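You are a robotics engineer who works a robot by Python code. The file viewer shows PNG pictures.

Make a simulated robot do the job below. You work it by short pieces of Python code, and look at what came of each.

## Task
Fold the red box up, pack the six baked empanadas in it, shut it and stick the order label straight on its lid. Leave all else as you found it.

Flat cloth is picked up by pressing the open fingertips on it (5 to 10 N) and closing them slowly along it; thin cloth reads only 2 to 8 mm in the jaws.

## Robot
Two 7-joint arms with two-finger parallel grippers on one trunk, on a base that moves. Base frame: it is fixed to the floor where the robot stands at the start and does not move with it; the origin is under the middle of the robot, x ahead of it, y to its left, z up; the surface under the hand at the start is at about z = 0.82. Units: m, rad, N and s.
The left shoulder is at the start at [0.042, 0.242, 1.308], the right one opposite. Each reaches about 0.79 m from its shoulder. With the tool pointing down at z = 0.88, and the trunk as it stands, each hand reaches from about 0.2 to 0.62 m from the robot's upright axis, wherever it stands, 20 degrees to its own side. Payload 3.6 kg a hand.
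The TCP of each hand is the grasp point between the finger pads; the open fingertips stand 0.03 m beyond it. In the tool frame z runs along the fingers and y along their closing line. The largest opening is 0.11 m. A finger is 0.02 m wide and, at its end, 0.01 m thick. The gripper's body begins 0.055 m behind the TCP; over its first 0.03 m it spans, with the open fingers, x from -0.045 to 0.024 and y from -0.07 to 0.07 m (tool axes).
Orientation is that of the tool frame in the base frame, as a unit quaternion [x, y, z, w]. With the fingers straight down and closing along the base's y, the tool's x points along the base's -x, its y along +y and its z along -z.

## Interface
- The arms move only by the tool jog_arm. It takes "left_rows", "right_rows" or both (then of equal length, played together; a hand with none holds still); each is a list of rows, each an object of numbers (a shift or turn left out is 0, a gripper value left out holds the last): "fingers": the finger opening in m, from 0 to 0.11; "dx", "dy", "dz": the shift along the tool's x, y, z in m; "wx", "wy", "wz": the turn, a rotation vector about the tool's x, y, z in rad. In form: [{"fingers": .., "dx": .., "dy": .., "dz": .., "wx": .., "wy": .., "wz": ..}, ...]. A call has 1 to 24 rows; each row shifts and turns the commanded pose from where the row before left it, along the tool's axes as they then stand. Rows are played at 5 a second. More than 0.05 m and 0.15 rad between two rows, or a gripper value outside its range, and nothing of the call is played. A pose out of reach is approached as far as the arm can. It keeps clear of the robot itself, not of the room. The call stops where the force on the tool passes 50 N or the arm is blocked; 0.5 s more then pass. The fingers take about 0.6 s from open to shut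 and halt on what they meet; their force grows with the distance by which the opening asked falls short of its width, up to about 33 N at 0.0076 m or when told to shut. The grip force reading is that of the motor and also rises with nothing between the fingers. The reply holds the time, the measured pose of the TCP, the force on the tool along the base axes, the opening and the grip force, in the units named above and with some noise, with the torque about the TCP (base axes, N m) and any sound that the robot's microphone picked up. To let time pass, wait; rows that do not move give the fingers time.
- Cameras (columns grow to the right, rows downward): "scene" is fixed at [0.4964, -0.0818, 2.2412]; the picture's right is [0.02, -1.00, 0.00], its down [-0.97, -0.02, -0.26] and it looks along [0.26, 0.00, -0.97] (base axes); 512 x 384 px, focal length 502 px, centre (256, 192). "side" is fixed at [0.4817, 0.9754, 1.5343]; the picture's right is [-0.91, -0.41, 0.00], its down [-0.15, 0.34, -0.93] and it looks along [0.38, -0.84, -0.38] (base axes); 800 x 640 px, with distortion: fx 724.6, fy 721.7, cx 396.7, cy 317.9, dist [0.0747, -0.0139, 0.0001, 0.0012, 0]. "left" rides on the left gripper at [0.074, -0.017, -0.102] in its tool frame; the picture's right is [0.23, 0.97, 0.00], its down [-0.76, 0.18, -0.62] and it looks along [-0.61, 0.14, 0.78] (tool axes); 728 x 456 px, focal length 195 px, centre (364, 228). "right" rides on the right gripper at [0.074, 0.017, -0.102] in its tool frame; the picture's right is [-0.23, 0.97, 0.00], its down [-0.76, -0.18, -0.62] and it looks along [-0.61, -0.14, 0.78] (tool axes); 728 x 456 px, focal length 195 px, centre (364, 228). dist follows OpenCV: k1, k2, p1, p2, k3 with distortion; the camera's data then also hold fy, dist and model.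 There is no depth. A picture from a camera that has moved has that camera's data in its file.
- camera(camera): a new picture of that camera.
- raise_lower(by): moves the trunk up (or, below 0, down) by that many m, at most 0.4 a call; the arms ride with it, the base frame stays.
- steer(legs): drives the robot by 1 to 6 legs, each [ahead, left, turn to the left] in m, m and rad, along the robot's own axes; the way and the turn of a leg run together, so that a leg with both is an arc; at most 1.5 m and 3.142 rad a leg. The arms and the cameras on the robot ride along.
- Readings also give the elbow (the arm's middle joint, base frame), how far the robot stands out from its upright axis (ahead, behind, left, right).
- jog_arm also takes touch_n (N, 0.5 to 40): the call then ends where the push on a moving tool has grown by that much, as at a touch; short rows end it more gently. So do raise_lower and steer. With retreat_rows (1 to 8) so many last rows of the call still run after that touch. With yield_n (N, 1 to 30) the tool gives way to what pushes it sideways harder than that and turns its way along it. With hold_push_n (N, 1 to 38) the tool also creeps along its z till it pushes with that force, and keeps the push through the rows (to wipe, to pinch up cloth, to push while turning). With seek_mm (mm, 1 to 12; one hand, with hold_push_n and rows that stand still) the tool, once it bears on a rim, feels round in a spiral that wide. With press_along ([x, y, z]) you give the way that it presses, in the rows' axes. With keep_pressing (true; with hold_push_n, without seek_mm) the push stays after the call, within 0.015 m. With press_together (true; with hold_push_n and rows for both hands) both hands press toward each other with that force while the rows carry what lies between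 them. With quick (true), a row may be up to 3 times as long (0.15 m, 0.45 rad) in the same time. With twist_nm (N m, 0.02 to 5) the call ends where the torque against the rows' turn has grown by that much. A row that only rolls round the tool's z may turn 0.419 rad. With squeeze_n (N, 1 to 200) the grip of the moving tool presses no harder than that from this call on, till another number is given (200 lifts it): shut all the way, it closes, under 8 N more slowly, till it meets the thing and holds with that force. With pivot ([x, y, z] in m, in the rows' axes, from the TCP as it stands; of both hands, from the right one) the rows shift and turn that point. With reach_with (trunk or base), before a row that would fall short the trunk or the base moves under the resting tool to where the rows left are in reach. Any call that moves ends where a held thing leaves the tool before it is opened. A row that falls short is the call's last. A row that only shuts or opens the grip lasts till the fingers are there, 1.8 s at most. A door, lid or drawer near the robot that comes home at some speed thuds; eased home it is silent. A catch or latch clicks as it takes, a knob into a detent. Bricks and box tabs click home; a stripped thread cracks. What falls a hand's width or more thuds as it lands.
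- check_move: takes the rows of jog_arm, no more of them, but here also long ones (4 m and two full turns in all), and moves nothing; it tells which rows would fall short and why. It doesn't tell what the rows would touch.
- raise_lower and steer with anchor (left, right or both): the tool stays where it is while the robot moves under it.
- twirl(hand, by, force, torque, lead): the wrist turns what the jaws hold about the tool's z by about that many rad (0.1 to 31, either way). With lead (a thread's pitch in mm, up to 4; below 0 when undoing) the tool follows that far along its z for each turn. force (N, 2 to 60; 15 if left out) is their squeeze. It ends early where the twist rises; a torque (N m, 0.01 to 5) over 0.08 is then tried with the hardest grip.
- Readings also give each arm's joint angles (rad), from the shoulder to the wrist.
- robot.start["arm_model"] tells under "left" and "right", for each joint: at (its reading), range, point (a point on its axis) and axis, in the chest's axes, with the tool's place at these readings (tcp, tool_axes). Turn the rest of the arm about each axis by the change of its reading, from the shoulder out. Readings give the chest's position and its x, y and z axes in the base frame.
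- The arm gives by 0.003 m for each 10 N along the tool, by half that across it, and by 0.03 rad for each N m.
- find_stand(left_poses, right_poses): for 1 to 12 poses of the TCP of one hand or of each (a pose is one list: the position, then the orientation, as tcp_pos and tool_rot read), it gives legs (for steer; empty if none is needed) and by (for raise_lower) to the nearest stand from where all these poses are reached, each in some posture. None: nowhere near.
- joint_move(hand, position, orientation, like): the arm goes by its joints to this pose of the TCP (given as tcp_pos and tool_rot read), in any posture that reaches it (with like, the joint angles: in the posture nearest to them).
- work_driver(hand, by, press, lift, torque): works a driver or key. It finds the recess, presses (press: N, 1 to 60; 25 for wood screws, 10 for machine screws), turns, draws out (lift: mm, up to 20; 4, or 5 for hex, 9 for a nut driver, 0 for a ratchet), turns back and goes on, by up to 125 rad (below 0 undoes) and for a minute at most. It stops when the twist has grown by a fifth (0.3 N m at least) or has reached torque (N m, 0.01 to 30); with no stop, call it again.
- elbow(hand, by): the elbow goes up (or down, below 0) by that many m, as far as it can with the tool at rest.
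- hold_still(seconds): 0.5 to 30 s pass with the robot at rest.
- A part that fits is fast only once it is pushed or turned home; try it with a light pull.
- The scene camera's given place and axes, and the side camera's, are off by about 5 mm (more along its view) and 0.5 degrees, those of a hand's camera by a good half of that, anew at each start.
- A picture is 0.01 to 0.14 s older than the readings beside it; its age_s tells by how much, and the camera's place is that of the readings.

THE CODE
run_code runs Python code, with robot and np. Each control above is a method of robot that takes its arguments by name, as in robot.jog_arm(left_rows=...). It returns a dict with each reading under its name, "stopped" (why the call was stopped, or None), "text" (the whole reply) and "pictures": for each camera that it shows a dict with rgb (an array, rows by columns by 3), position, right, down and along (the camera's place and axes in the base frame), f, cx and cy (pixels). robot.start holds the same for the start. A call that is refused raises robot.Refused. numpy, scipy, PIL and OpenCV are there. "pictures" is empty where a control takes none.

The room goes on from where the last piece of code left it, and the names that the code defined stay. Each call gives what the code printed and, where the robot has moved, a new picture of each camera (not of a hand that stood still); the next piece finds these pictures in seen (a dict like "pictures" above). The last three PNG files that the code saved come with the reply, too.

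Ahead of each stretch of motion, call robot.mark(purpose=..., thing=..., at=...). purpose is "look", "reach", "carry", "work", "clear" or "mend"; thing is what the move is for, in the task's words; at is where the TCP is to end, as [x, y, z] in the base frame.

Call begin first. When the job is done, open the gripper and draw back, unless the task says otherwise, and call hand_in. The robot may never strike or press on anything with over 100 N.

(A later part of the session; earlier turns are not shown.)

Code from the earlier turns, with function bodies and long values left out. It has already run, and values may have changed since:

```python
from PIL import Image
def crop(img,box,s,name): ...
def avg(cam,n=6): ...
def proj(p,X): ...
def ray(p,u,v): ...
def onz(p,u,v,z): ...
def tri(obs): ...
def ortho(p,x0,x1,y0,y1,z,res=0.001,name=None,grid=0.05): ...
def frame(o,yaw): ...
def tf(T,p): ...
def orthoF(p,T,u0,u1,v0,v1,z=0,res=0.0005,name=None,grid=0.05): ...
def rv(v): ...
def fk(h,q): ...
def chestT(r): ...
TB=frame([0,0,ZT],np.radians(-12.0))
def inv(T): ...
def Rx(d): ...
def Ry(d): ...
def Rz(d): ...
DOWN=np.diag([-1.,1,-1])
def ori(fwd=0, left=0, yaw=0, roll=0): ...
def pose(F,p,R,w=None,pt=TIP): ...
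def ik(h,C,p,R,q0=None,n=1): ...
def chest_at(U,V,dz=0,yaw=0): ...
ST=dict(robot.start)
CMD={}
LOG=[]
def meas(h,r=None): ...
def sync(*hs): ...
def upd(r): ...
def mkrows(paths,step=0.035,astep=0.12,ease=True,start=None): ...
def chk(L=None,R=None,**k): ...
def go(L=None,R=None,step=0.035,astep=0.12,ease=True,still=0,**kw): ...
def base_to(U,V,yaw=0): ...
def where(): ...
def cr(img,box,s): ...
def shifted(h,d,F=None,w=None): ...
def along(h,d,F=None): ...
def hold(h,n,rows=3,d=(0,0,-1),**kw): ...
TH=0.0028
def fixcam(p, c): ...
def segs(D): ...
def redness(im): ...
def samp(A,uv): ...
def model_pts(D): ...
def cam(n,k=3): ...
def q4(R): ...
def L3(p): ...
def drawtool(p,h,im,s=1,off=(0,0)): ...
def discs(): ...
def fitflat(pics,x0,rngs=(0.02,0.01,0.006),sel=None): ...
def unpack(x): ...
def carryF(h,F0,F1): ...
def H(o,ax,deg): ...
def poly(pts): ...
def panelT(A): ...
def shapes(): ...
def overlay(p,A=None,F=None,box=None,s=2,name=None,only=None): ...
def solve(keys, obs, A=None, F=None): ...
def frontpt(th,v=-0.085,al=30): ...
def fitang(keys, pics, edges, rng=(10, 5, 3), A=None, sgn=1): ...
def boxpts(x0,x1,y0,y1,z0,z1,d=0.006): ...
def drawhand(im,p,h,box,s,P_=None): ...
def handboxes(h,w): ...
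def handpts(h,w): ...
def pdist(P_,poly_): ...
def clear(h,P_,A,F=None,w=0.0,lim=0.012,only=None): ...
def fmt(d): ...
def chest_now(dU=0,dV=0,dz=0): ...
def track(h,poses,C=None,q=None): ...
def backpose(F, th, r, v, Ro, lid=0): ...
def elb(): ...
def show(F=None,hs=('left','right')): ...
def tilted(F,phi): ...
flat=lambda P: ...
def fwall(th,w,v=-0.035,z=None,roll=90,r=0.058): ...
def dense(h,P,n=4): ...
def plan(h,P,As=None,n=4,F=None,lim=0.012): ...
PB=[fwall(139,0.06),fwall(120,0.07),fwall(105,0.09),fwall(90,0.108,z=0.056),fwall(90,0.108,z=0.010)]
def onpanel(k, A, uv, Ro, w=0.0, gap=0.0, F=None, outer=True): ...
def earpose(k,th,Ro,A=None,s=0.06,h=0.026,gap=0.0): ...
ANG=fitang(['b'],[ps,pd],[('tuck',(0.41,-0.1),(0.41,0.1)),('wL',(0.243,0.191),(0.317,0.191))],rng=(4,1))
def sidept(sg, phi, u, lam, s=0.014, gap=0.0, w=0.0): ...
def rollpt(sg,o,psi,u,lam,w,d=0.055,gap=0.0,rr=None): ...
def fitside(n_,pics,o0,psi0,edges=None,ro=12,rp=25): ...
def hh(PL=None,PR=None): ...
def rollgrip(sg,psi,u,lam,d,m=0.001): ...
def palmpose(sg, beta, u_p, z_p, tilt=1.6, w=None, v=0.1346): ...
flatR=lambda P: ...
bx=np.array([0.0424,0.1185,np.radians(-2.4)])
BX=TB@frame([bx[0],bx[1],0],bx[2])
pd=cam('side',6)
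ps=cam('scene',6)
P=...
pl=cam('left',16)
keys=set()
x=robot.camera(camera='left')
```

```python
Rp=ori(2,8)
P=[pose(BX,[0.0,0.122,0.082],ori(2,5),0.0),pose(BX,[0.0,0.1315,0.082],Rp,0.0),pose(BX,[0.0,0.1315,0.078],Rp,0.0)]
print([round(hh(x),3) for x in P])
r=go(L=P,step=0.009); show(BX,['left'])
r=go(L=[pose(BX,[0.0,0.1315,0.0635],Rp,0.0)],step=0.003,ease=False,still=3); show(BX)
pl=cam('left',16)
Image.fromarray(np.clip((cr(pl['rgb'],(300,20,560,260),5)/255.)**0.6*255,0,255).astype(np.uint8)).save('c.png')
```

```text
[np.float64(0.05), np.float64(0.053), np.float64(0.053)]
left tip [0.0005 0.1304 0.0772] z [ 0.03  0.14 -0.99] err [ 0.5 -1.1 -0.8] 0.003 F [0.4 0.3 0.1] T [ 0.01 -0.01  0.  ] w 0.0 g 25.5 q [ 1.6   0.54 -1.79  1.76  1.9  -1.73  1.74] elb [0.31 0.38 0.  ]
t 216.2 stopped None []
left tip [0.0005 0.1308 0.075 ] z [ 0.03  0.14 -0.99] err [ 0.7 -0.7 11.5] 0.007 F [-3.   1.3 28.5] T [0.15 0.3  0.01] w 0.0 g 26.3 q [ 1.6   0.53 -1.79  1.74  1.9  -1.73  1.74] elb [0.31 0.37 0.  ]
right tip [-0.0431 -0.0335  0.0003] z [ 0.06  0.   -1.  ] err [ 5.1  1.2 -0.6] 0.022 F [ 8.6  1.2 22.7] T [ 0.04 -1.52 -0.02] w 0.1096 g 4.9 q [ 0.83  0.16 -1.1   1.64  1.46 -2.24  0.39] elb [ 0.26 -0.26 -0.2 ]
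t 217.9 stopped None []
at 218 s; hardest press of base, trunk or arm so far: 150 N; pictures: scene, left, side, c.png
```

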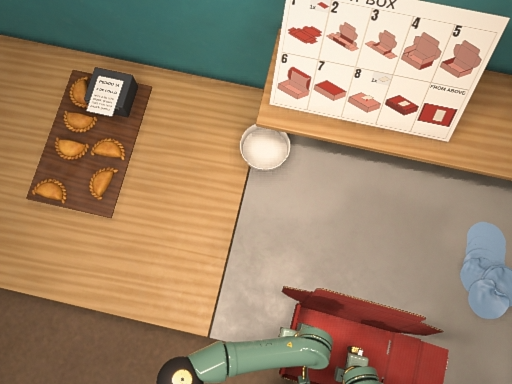

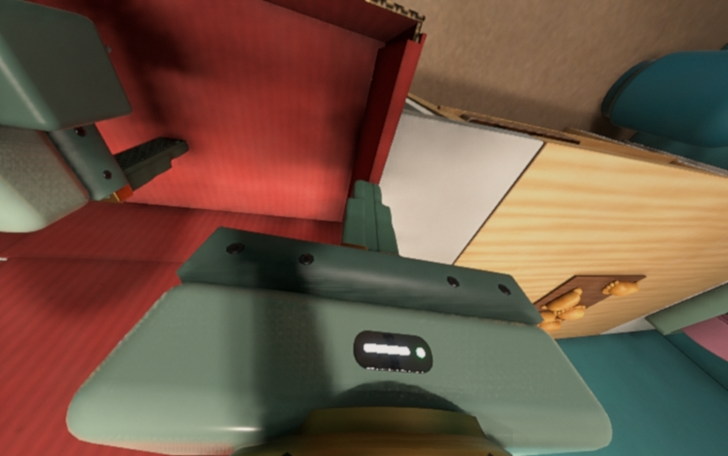

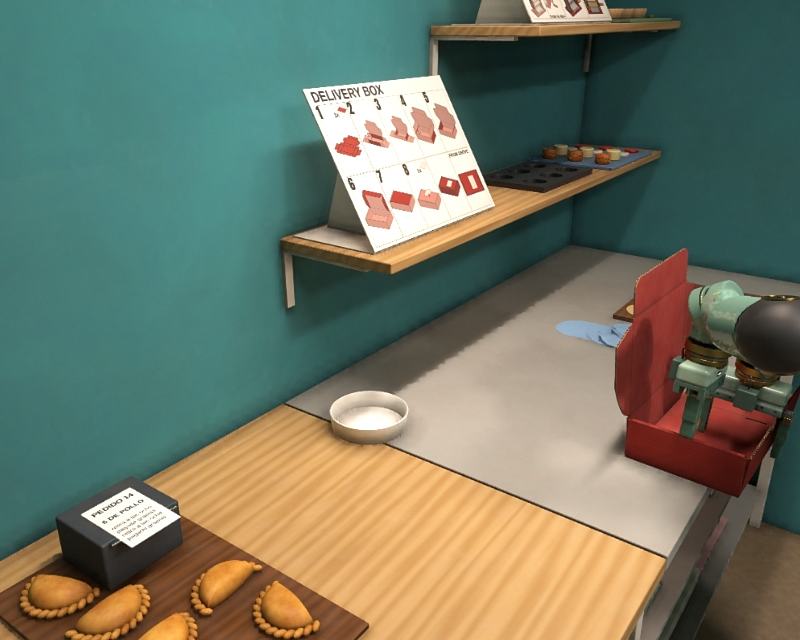

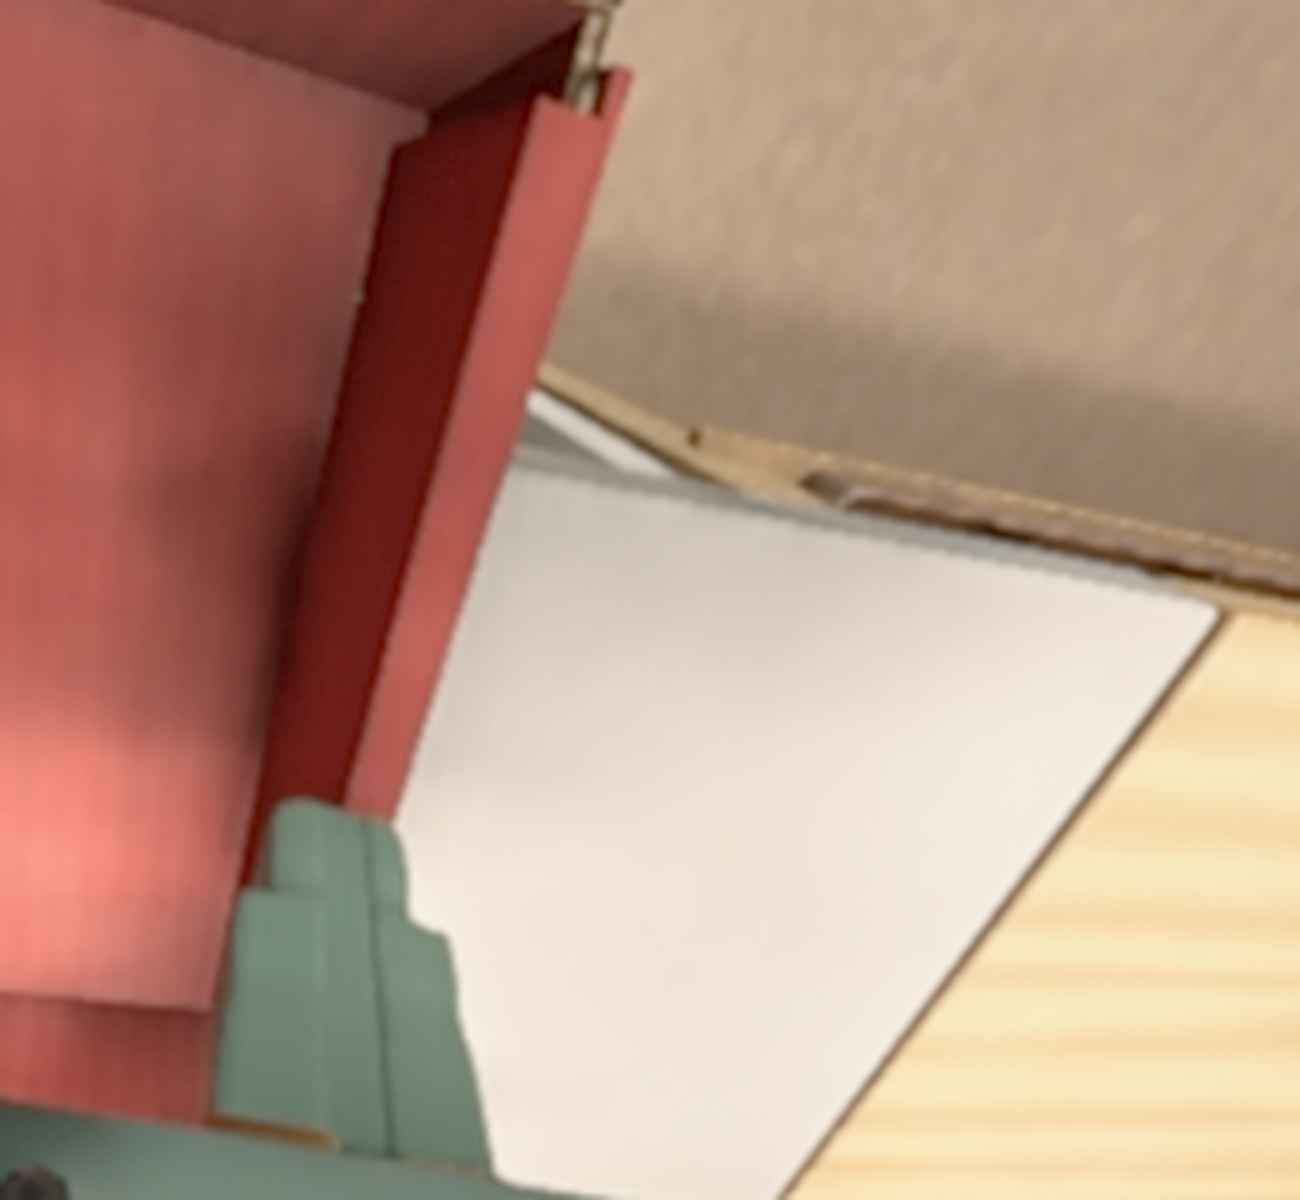

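```python
print(list(ST.keys()))
ps=cam('scene',24); pd=cam('side',16)
Image.fromarray(cr(ps['rgb'],(265,0,512,145),6)).save('a.png')
pr=cam('right',12); Image.fromarray(cr(pr['rgb'],(0,0,728,456),2)).save('b.png')
```

```text
['stopped', 'text', 't', 'left_tcp_pos', 'left_tool_rot', 'left_ft_force', 'left_ft_torque', 'left_width', 'left_gripper_force', 'left_joint angles', 'left_elbow', 'right_tcp_pos', 'right_tool_rot', 'right_ft_force', 'right_ft_torque', 'right_width', 'right_gripper_force', 'right_joint angles', 'right_elbow', 'trunk travel left (down, up)', 'robot x, y, heading', 'stands out', 'chest position', 'chest axes', 'pictures', 'arm_model', "right joints allow a turn about the tool's z of", 'stopped in row 9 (right hand)', 'left_mean force', 'right_mean force', 'right_still pressing with', "left joints allow a turn about the tool's z of", 'stopped in row 5 (right hand)', 'stopped in row 3 (left hand)', 'left_still pressing with', 'stopped in row 4 (right hand)', 'stopped in row 4 (left hand)', 'the left upper arm leant on something, up to 152 N', 'hardest press of base, trunk or arm so far', 'stops so far', 'stopped in row 12 (right hand)', 'the left upper arm leant on something, up to 25 N']
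at 218 s; hardest press of base, trunk or arm so far: 150 N; pictures: a.png, b.png
```

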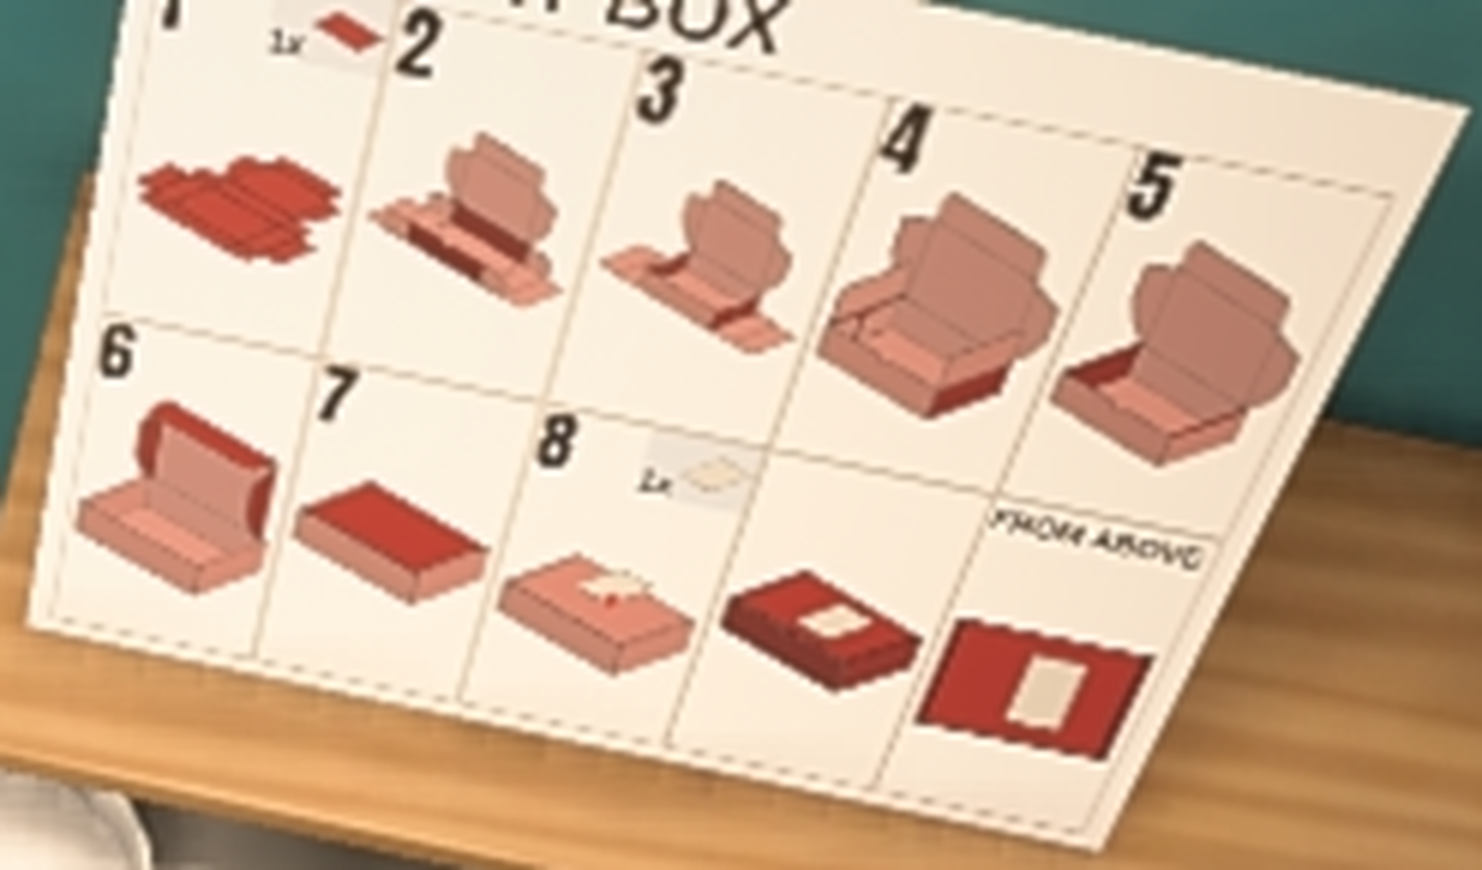

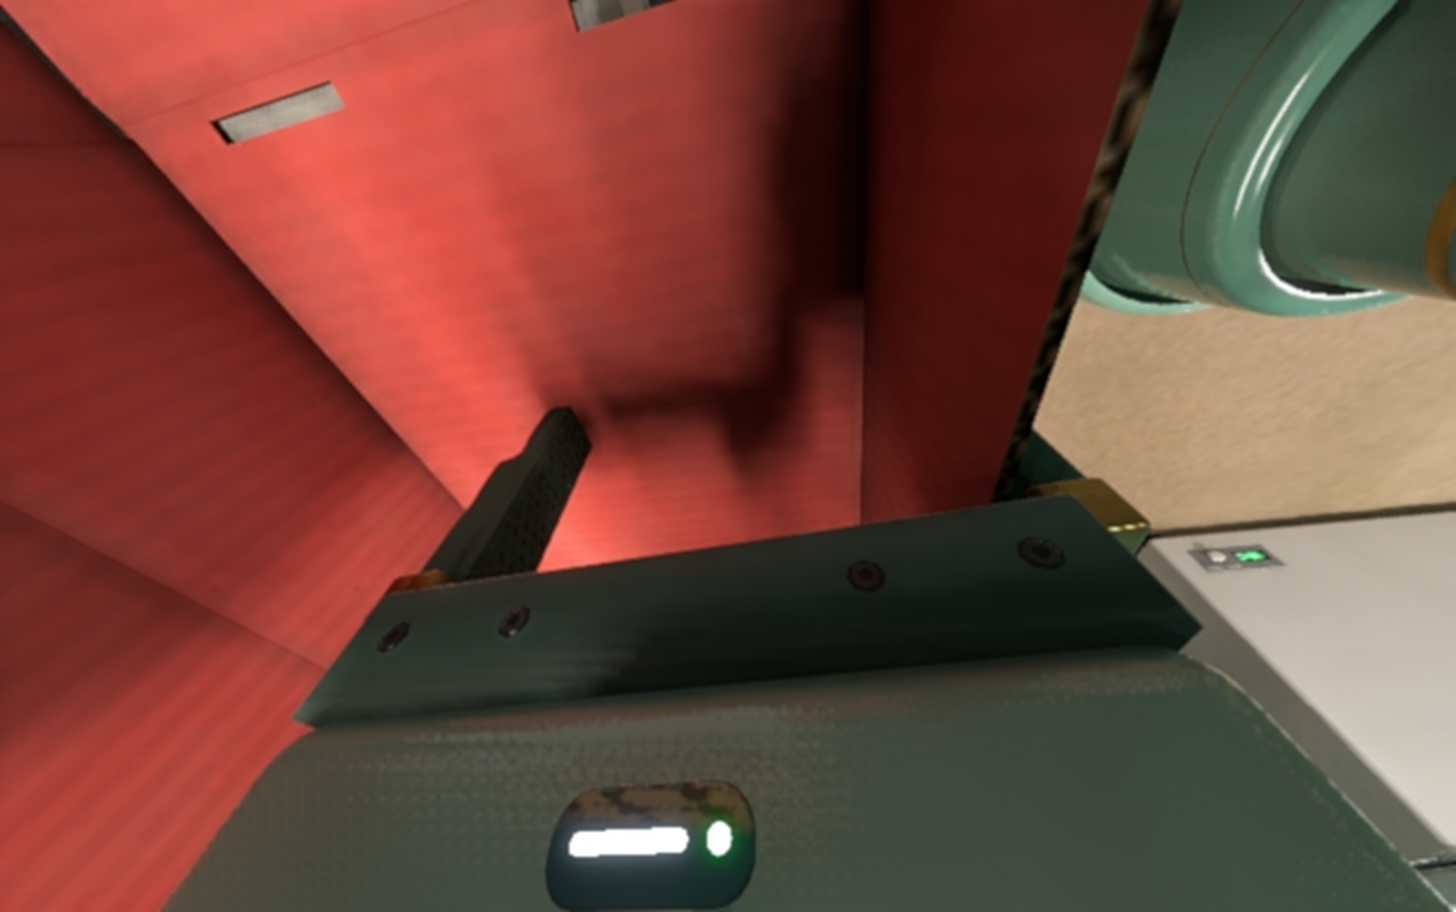

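```python
CMD['right']=(PB[-1][0]+np.array([0,0,-0.021]),PB[-1][1])
RR=ori(3,38,0,0)
R1=[shifted('right',[0.002,0,0.03]),pose(BX,[-0.043,-0.034,0.098],ori(0,0,0,90),0.108),pose(BX,[-0.01,-0.13,0.11],ori(0,14,0,58),0.06)]
L1=[pose(BX,[0.0,0.1315,0.088],Rp,0.0),pose(BX,[0.005,0.122,0.098],ori(1,2),0.01),pose(BX,[0.016,0.085,0.092],DOWN,0.04)]
R2=[pose(BX,[0.085,-0.25,0.07],ori(2,29,0,18),0.015),pose(BX,[0.137,-0.25,0.038],RR,0.0),pose(BX,[0.138,-0.198,0.026],RR,0.0)]
L2=[pose(BX,[0.02,0.06,0.05],DOWN,0.06),pose(BX,[0.02,0.06,0.02],DOWN,0.06),pose(BX,[0.02,0.06,0.008],DOWN,0.06)]
plan('right',R1+R2); plan('left',L1+L2); print([round(hh(a,b),3) for a,b in zip(L1+L2,R1+R2)])
t=chk(L=L1+L2,R=R1+R2)
```

```text
0 tip [-0.048 -0.038  0.019] e 0.0000 [ 0.88  0.17 -1.1   1.65  1.62 -2.32  0.47] elb [ 0.27 -0.27 -0.19] {'fin:table': 0, 'fin:base': 0, 'fin:f': 4, 'body:f': 6}
1 tip [-0.043 -0.034  0.098] e 0.0000 [ 1.1   0.19 -1.15  1.73  1.96 -2.45  0.74] elb [ 0.3  -0.27 -0.13] {'fin:f': 1}
2 tip [-0.01 -0.13  0.11] e 0.0000 [ 0.93  0.51 -0.84  1.88  1.91 -2.22  0.86] elb [ 0.26 -0.38 -0.15] {}
3 tip [ 0.085 -0.25   0.07 ] e 0.0000 [ 0.81  0.6  -0.5   1.41  1.87 -1.93  0.74] elb [ 0.23 -0.41 -0.16] {}
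4 tip [ 0.137 -0.25   0.038] e 0.0000 [ 0.91  0.46 -0.44  0.95  1.85 -1.81  0.68] elb [ 0.26 -0.37 -0.15] {}
5 tip [ 0.138 -0.198  0.026] e 0.0000 [ 0.9   0.37 -0.48  0.97  1.76 -1.73  0.71] elb [ 0.27 -0.34 -0.16] {'fin:ebR': 10}
0 tip [0.    0.131 0.088] e 0.0001 [ 1.62  0.54 -1.79  1.76  1.92 -1.75  1.75] elb [0.3  0.38 0.01] {'fin:efL': 5, 'fin:ebL': 5, 'fin:oL': 0, 'fin:rL': 0, 'fin:iL': 0}
1 tip [0.005 0.122 0.098] e 0.0000 [ 1.61  0.57 -1.73  1.74  1.95 -1.69  1.66] elb [0.3  0.39 0.01] {'fin:rL': 11}
2 tip [0.016 0.085 0.092] e 0.0000 [ 1.58  0.47 -1.71  1.64  1.97 -1.67  1.65] elb [ 0.31  0.36 -0.  ] {}
3 tip [0.02 0.06 0.05] e 0.0000 [ 1.49  0.37 -1.72  1.53  1.88 -1.61  1.62] elb [ 0.32  0.33 -0.03] {}
4 tip [0.02 0.06 0.02] e 0.0001 [ 1.43  0.36 -1.73  1.48  1.81 -1.56  1.59] elb [ 0.32  0.32 -0.05] {}
5 tip [0.02  0.06  0.008] e 0.0000 [ 1.41  0.35 -1.73  1.46  1.78 -1.54  1.57] elb [ 0.32  0.32 -0.05] {'fin:base': 5, 'fin:table': 8}
[np.float64(0.052), np.float64(0.051), np.float64(0.136), np.float64(0.246), np.float64(0.267), np.float64(0.219)]
check: every row is in reach
at 218 s; hardest press of base, trunk or arm so far: 150 N; pictures: scene, side
```

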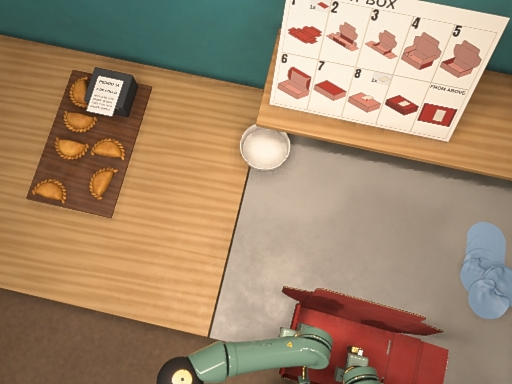

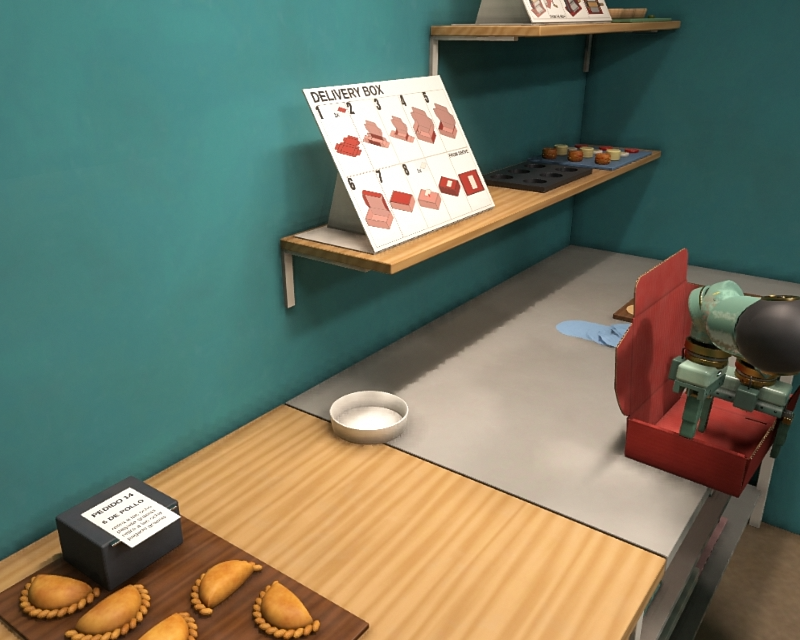

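```python
L1=[(CMD['left'][0],CMD['left'][1],None),pose(BX,[0.002,0.129,0.095],ori(1,4),None),pose(BX,[0.016,0.085,0.092],DOWN,0.04)]
robot.mark(purpose='reach',thing='floor and back right ear of the red box',at=[float(x) for x in R2[-1][0]])
r=go(L=L1,R=R1,step=0.03,astep=0.14); show(BX); sync('right')
r=go(L=L2,R=R2,step=0.035,astep=0.14); show(BX)
ps=cam('scene',8); pd=cam('side',6); pl=cam('left',6); pr=cam('right',6)
b2=fitflat([ps,pr,pl],bx,(0.01,0.006),sel=flatR)
Image.fromarray(np.vstack([overlay(pl,s=2),overlay(pr,s=2)])).save('c.png'); overlay(ps,box=(240,260,480,384),s=5,name='a.png');
```

```text
left tip [0.0168 0.0849 0.0928] z [-0. -0. -1.] err [ 0.9 -0.   0.8] 0.005 F [-0.3  0.3 -0.5] T [ 0.03 -0.03  0.  ] w 0.0401 g 0.0 q [ 1.59  0.47 -1.71  1.65  1.97 -1.67  1.66] elb [0.31 0.36 0.  ]
right tip [-0.007  -0.1286  0.1098] z [-0.01  0.24 -0.97] err [ 3.2  1.4 -0.2] 0.007 F [-0.  -0.6 -0.1] T [-0.    0.01 -0.02] w 0.0604 g 0.0 q [ 0.95  0.51 -0.86  1.88  1.92 -2.21  0.87] elb [ 0.26 -0.38 -0.15]
t 220.8 stopped None []
left tip [0.019  0.059  0.0081] z [-0. -0. -1.] err [-0.9 -1.   0.1] 0.005 F [-0.7 -0.2 -0.7] T [-0.01 -0.02  0.03] w 0.0601 g 0.1 q [ 1.42  0.35 -1.74  1.47  1.79 -1.54  1.58] elb [ 0.32  0.32 -0.05]
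right tip [ 0.1368 -0.1989  0.0271] z [ 0.05  0.62 -0.78] err [-1.2 -0.9  1. ] 0.005 F [-0.1 -0.5  0. ] T [0.01 0.03 0.  ] w 0.0001 g 25.6 q [ 0.89  0.4  -0.5   1.01  1.78 -1.72  0.72] elb [ 0.26 -0.35 -0.16]
t 223.4 stopped None []
fit [0.0409 0.1197] -1.19 [11, 8, 0] 0.25
at 223 s; hardest press of base, trunk or arm so far: 150 N; pictures: scene, right, left, side, c.png, a.png
```

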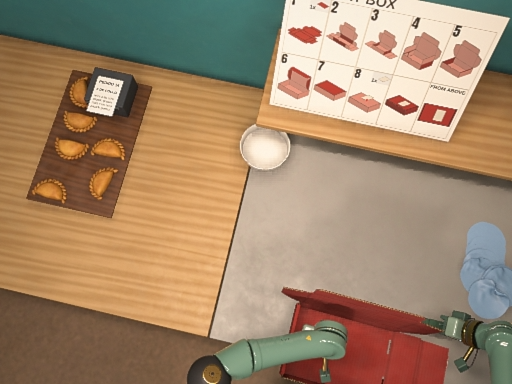

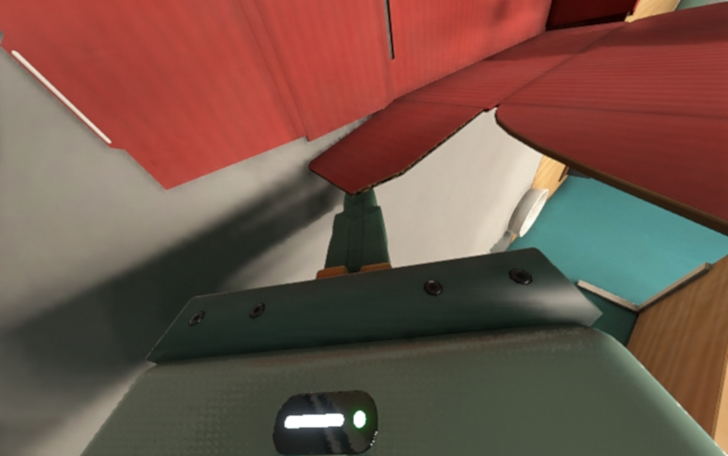

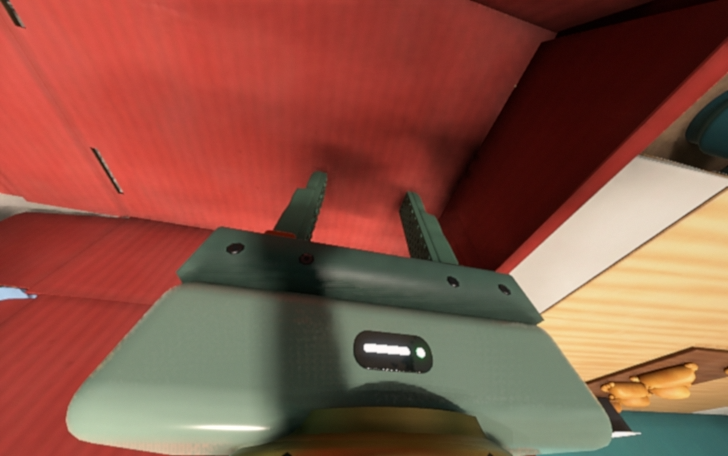

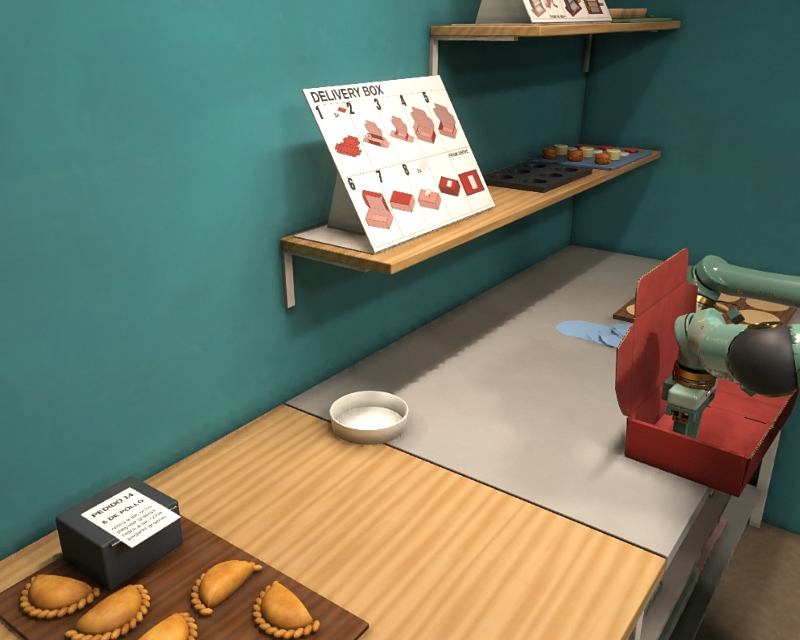

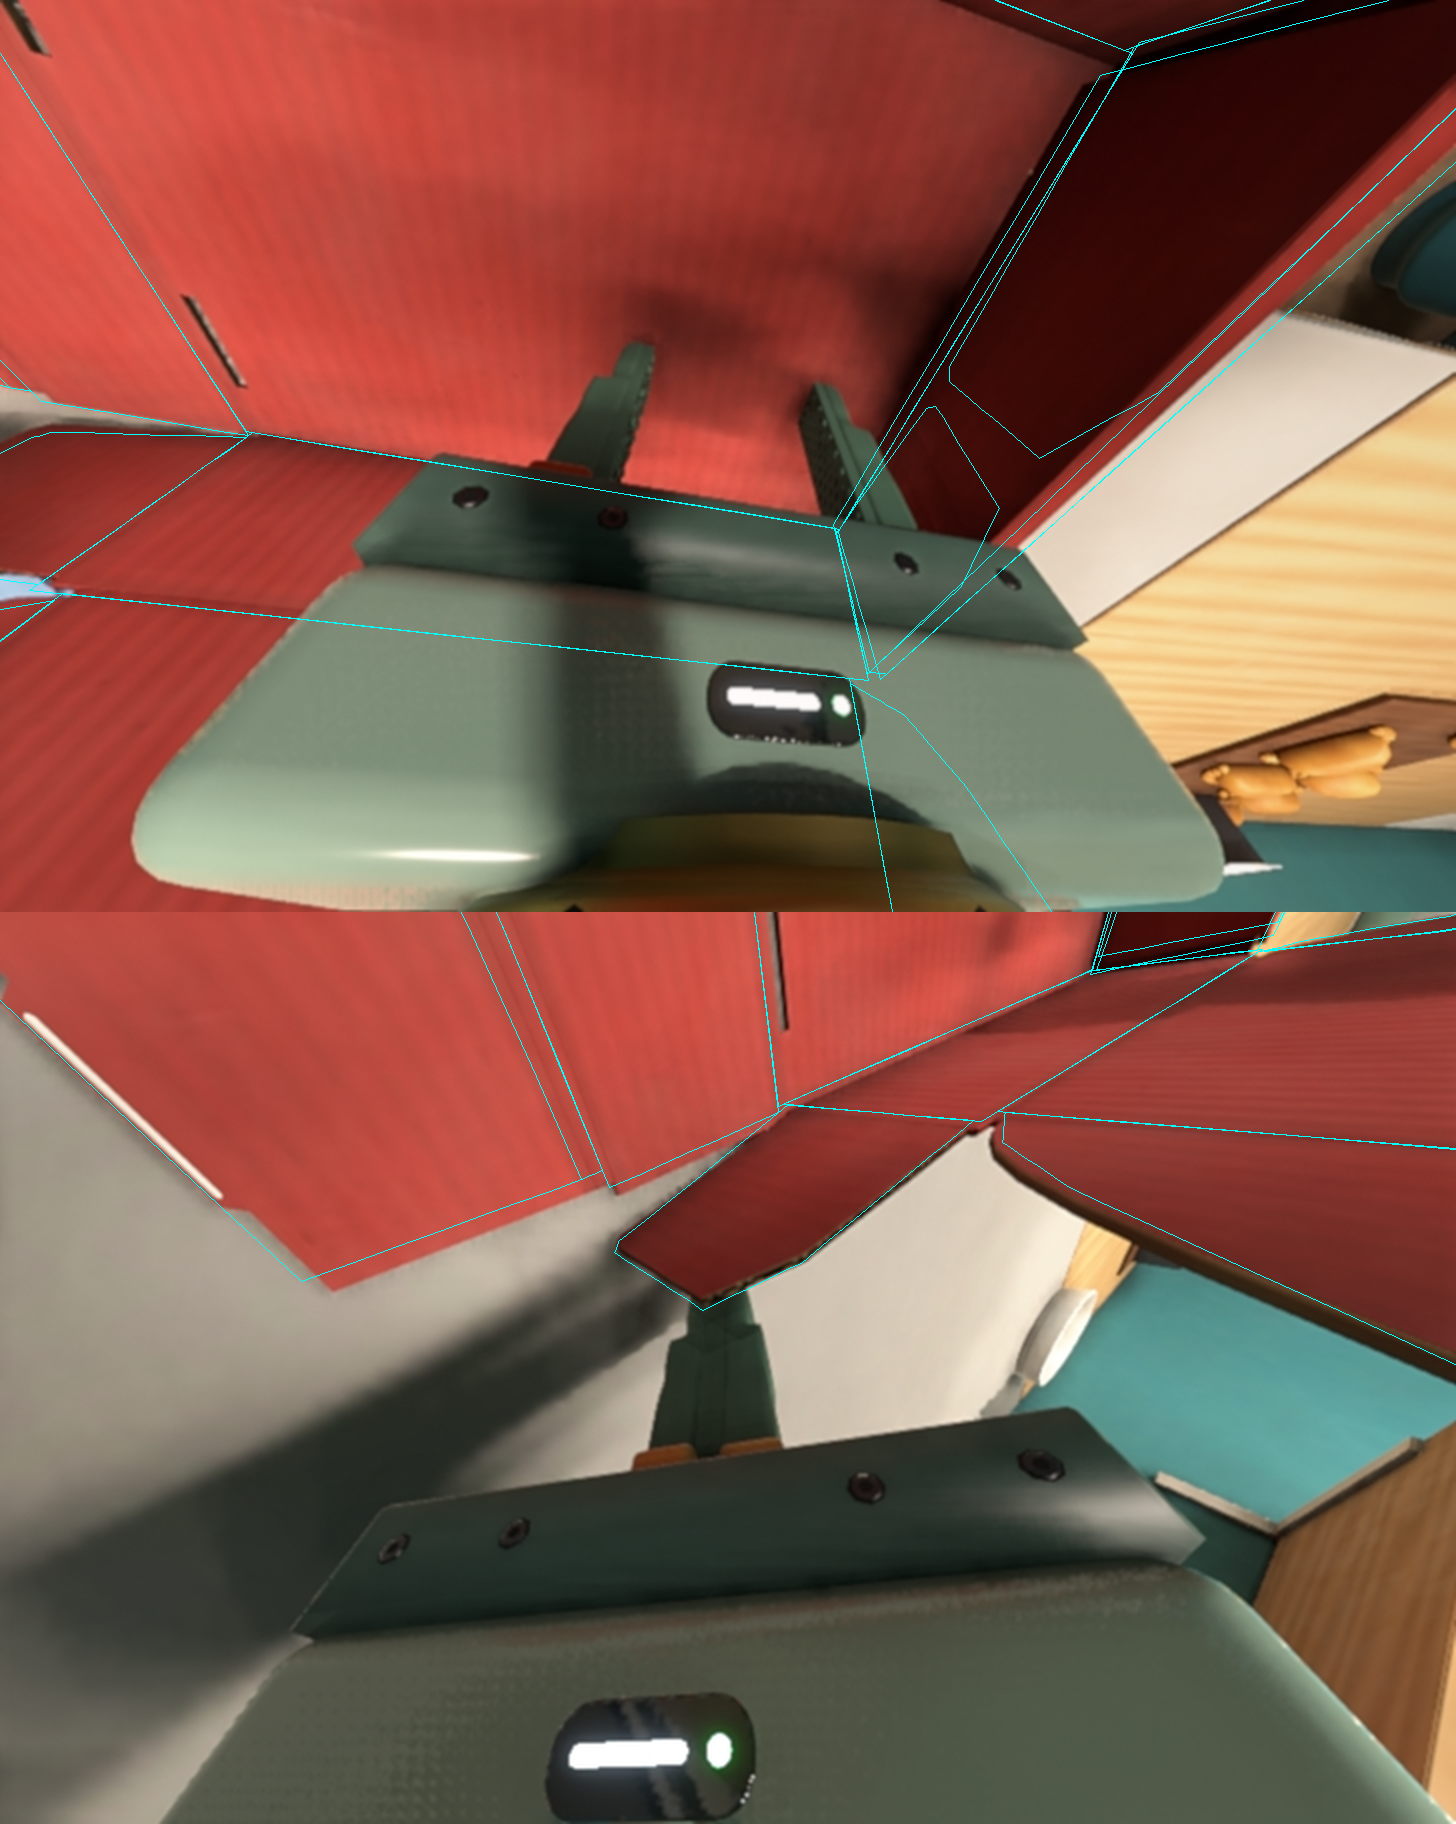

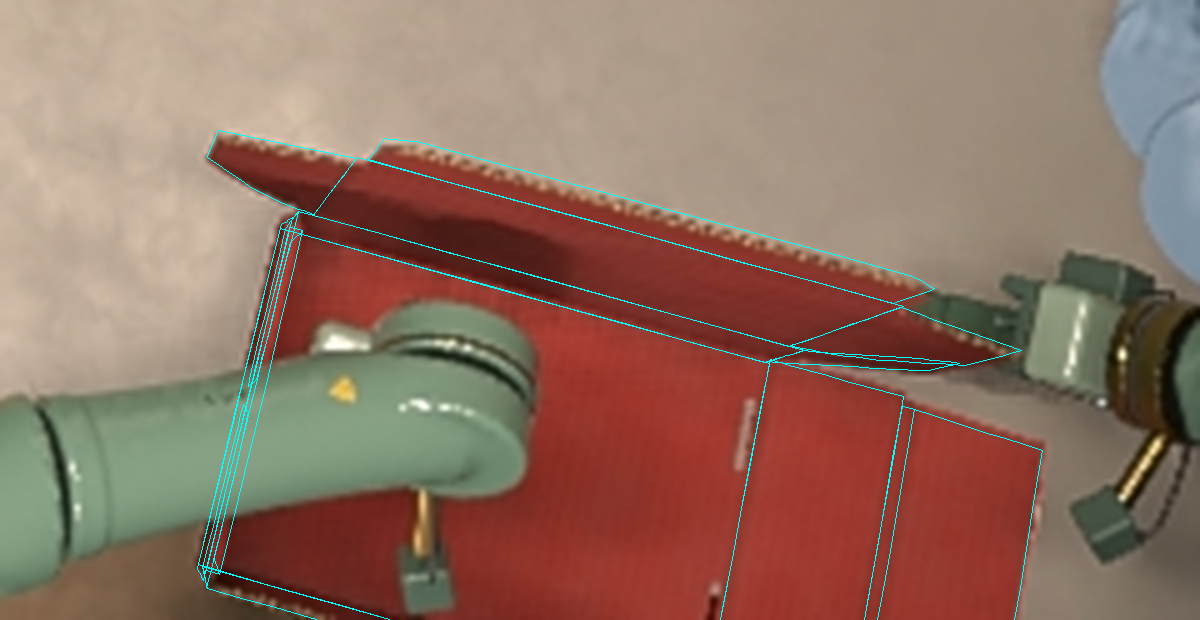

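```python
LPRE=CMD['left']
robot.mark(purpose='work',thing='floor of the red box',at=[float(x) for x in CMD['left'][0]-[0,0,0.005]])
r=hold('left',26,rows=4,keep_pressing=True); show(BX)
pl=cam('left',30); pr=cam('right',16)
# the left inner wall's face, unrolled: plane v=0.129
Tw=BX@np.array([[0,1,0,0],[0,0,1,0.129],[1,0,0,0],[0,0,0,1.]])
a=orthoF(pl,Tw,-0.012,0.03,-0.1,0.03,z=0,res=0.0001,grid=0.01); a=np.clip((a/255.)**0.4*300,0,255).astype(np.uint8); Image.fromarray(a).save('a.png')
b=orthoF(pr,BX,0.02,0.10,-0.30,-0.12,z=TH,res=0.000125,grid=0.01); Image.fromarray(b).save('b.png')
c=cr(pl['rgb'],(430,20,580,200),7); Image.fromarray(np.clip((c/255.)**0.4*300,0,255).astype(np.uint8)).save('c.png')
```

```text
left tip [0.0208 0.059  0.0025] z [ 0.  0. -1.] err [0. 0. 0.] 0.0 F [-3.1  3.9 25.4] T [0.16 0.06 0.05] w 0.0598 g 0.4 q [ 1.4   0.35 -1.74  1.45  1.77 -1.53  1.57] elb [ 0.32  0.32 -0.06]
right tip [ 0.1351 -0.198   0.0266] z [ 0.05  0.62 -0.79] err [-2.9 -0.   0.6] 0.006 F [-0.4 -0.6 -0.2] T [-0.   -0.02  0.  ] w 0.0001 g 26.0 q [ 0.89  0.4  -0.5   1.01  1.78 -1.72  0.72] elb [ 0.26 -0.35 -0.16]
t 224.4 stopped None []
at 224 s; hardest press of base, trunk or arm so far: 150 N; pictures: scene, left, side, a.png, b.png, c.png
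```

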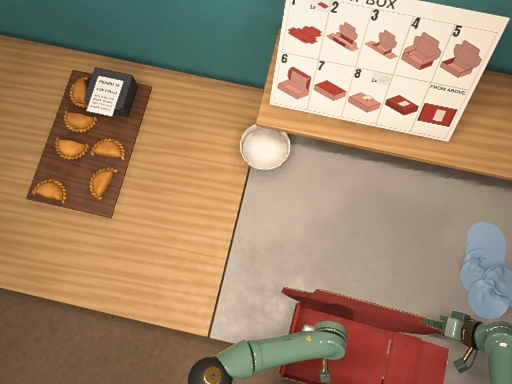

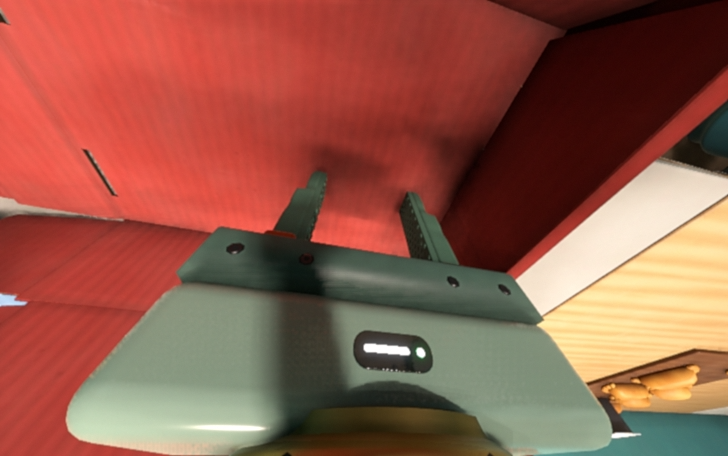

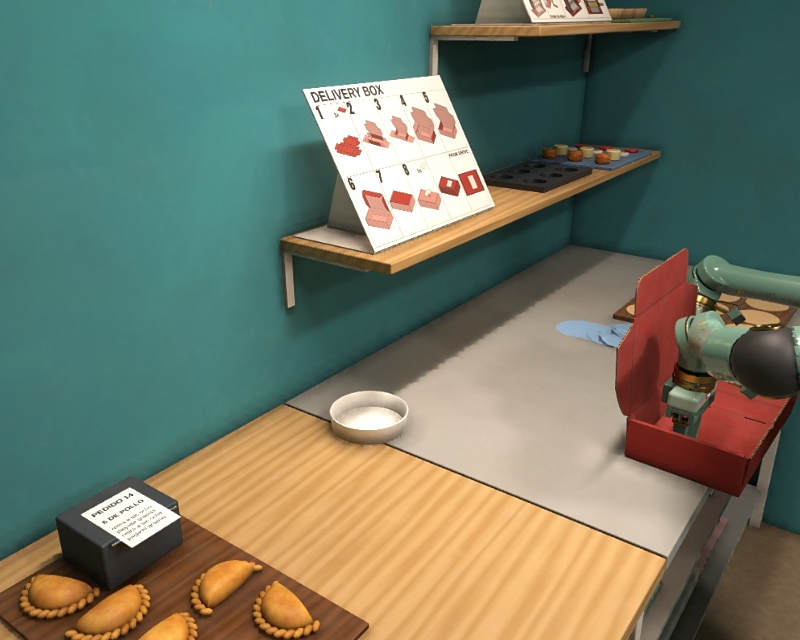

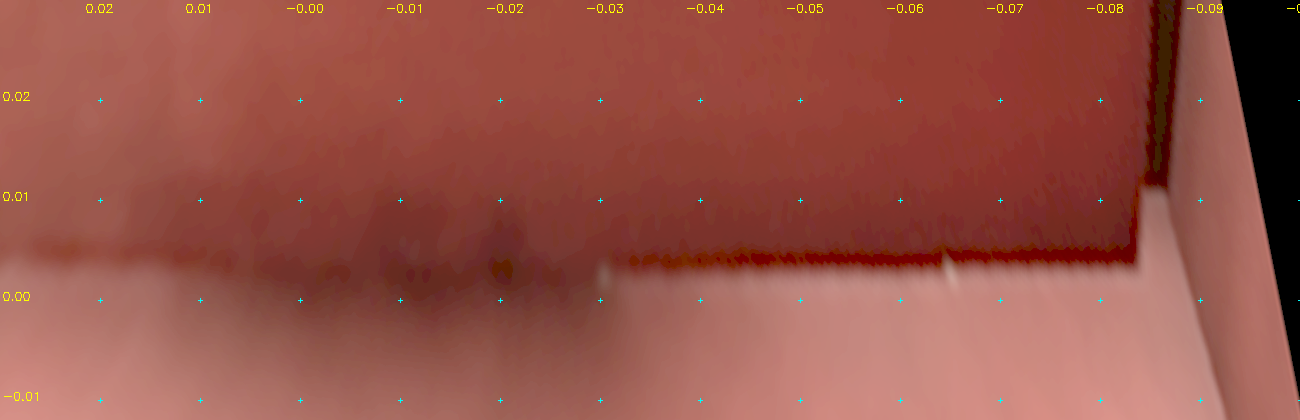

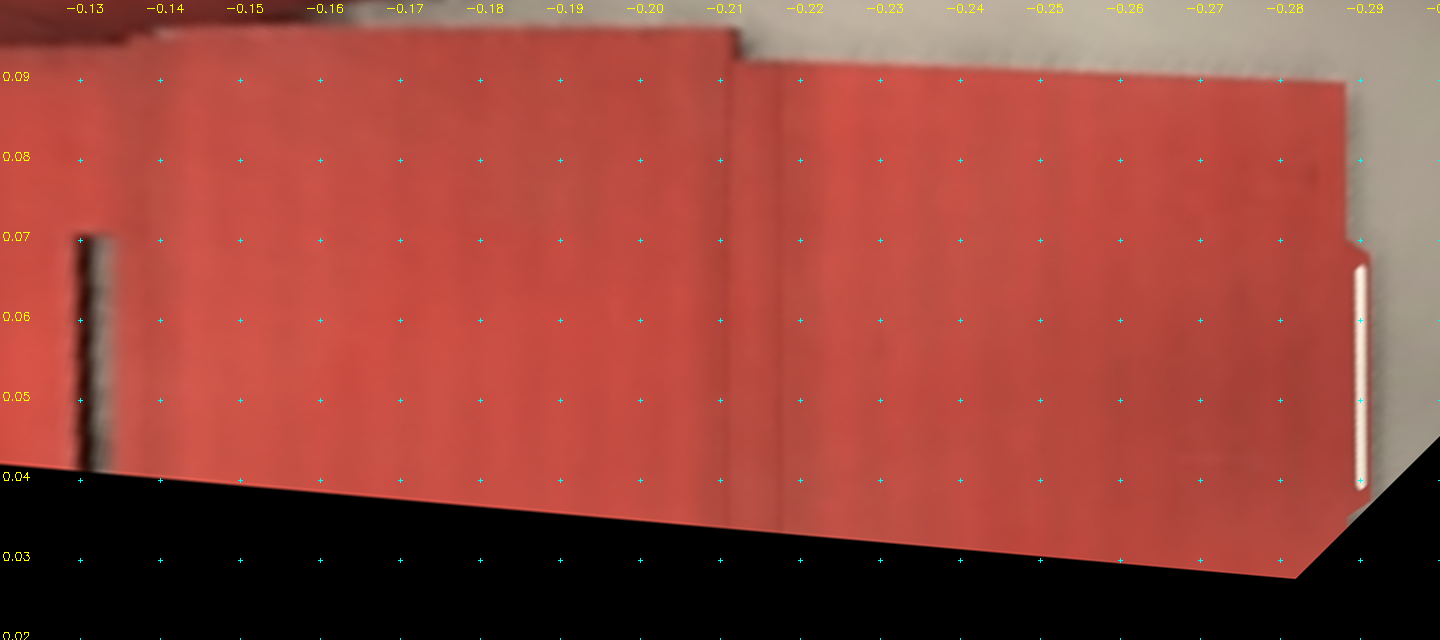

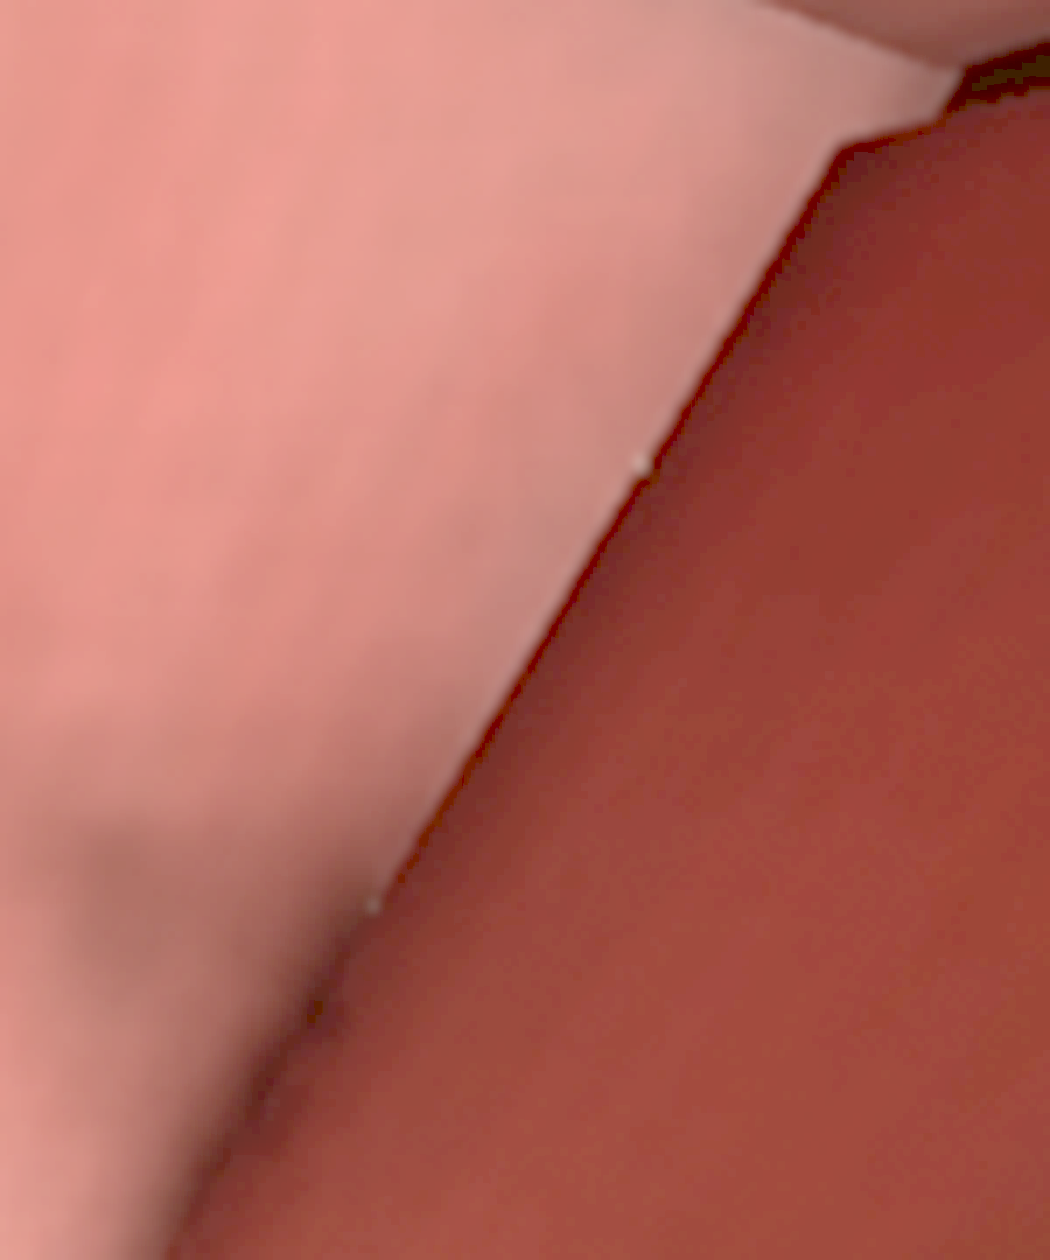

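```python
bx=np.array([0.0442,0.1187,np.radians(-1.85)]); BX=TB@frame([bx[0],bx[1],0],bx[2]); ANG.update(b=85,f=85.5)
P2=[];As=[]
for th in (-8,10,30,50,70,90,110,130,150,170):
    e,A=earpose('ebR',th,ori(3+20*np.clip((th-50)/110,0,1),38),{**ANG,'b':88 if th<70 else 85}); P2.append(e); As.append(A)
plan('right',P2,As); print([round(hh(None,x),3) for x in P2])
t=chk(R=P2)
if 'every row' in t:
    robot.mark(purpose='work',thing='back right ear of the red box',at=[float(x) for x in P2[-1][0]])
    r=go(R=P2,step=0.016); show(BX)
    pl=cam('left',3); pr=cam('right',3); ps=cam('scene',3)
    Image.fromarray(np.vstack([overlay(pl,As[-1],s=2),overlay(pr,As[-1],s=2)])).save('c.png'); overlay(ps,As[-1],box=(240,260,480,384),s=5,name='a.png')
```

```text
0 tip [ 0.114 -0.193  0.028] e 0.0000 [ 0.83  0.43 -0.51  1.14  1.79 -1.72  0.79] elb [ 0.25 -0.36 -0.18] {'fin:ebR': 0}
1 tip [ 0.095 -0.197  0.029] e 0.0001 [ 0.77  0.48 -0.51  1.25  1.81 -1.72  0.84] elb [ 0.24 -0.37 -0.19] {'fin:ebR': 0}
2 tip [ 0.075 -0.195  0.029] e 0.0001 [ 0.71  0.52 -0.5   1.37  1.81 -1.71  0.89] elb [ 0.22 -0.38 -0.19] {'fin:ebR': 0}
3 tip [ 0.056 -0.185  0.03 ] e 0.0001 [ 0.66  0.54 -0.51  1.48  1.8  -1.69  0.95] elb [ 0.21 -0.39 -0.2 ] {'fin:ebR': 0}
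4 tip [ 0.042 -0.169  0.033] e 0.0000 [ 0.58  0.55 -0.5   1.63  1.69 -1.61  1.01] elb [ 0.19 -0.39 -0.21] {'fin:ebR': 0}
5 tip [ 0.033 -0.146  0.034] e 0.0000 [ 0.53  0.53 -0.51  1.73  1.56 -1.54  1.07] elb [ 0.18 -0.39 -0.23] {'fin:ebR': 0}
6 tip [ 0.033 -0.125  0.034] e 0.0000 [ 0.49  0.49 -0.52  1.78  1.43 -1.49  1.12] elb [ 0.18 -0.37 -0.24] {'fin:ebR': 0}
7 tip [ 0.039 -0.106  0.033] e 0.0000 [ 0.48  0.43 -0.53  1.79  1.31 -1.44  1.14] elb [ 0.18 -0.36 -0.24] {'fin:ebR': 0}
8 tip [ 0.052 -0.089  0.032] e 0.0001 [ 0.48  0.37 -0.54  1.77  1.19 -1.39  1.15] elb [ 0.18 -0.34 -0.25] {'fin:ebR': 0}
9 tip [ 0.071 -0.078  0.031] e 0.0001 [ 0.51  0.32 -0.55  1.7   1.13 -1.35  1.13] elb [ 0.19 -0.33 -0.25] {'fin:ebR': 0}
[np.float64(0.204), np.float64(0.203), np.float64(0.198), np.float64(0.187), np.float64(0.17), np.float64(0.147), np.float64(0.126), np.float64(0.107), np.float64(0.091), np.float64(0.079)]
check: every row is in reach
left tip [0.0195 0.0585 0.0025] z [ 0.  0. -1.] err [ 0.  -0.1  0. ] 0.002 F [-2.4  4.7 23.8] T [ 0.12  0.04 -0.02] w 0.0598 g 0.2 q [ 1.41  0.35 -1.74  1.46  1.78 -1.53  1.57] elb [ 0.32  0.32 -0.05]
right tip [ 0.067  -0.0779  0.0331] z [ 0.4   0.57 -0.72] err [-4.3  0.   2.3] 0.007 F [-0.2  1.  -0.4] T [-0.05  0.02  0.04] w 0.0001 g 25.8 q [ 0.5   0.32 -0.54  1.72  1.12 -1.36  1.13] elb [ 0.19 -0.33 -0.25]
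t 227.9 stopped None []
at 228 s; hardest press of base, trunk or arm so far: 150 N; pictures: scene, right, side, c.png, a.png
```

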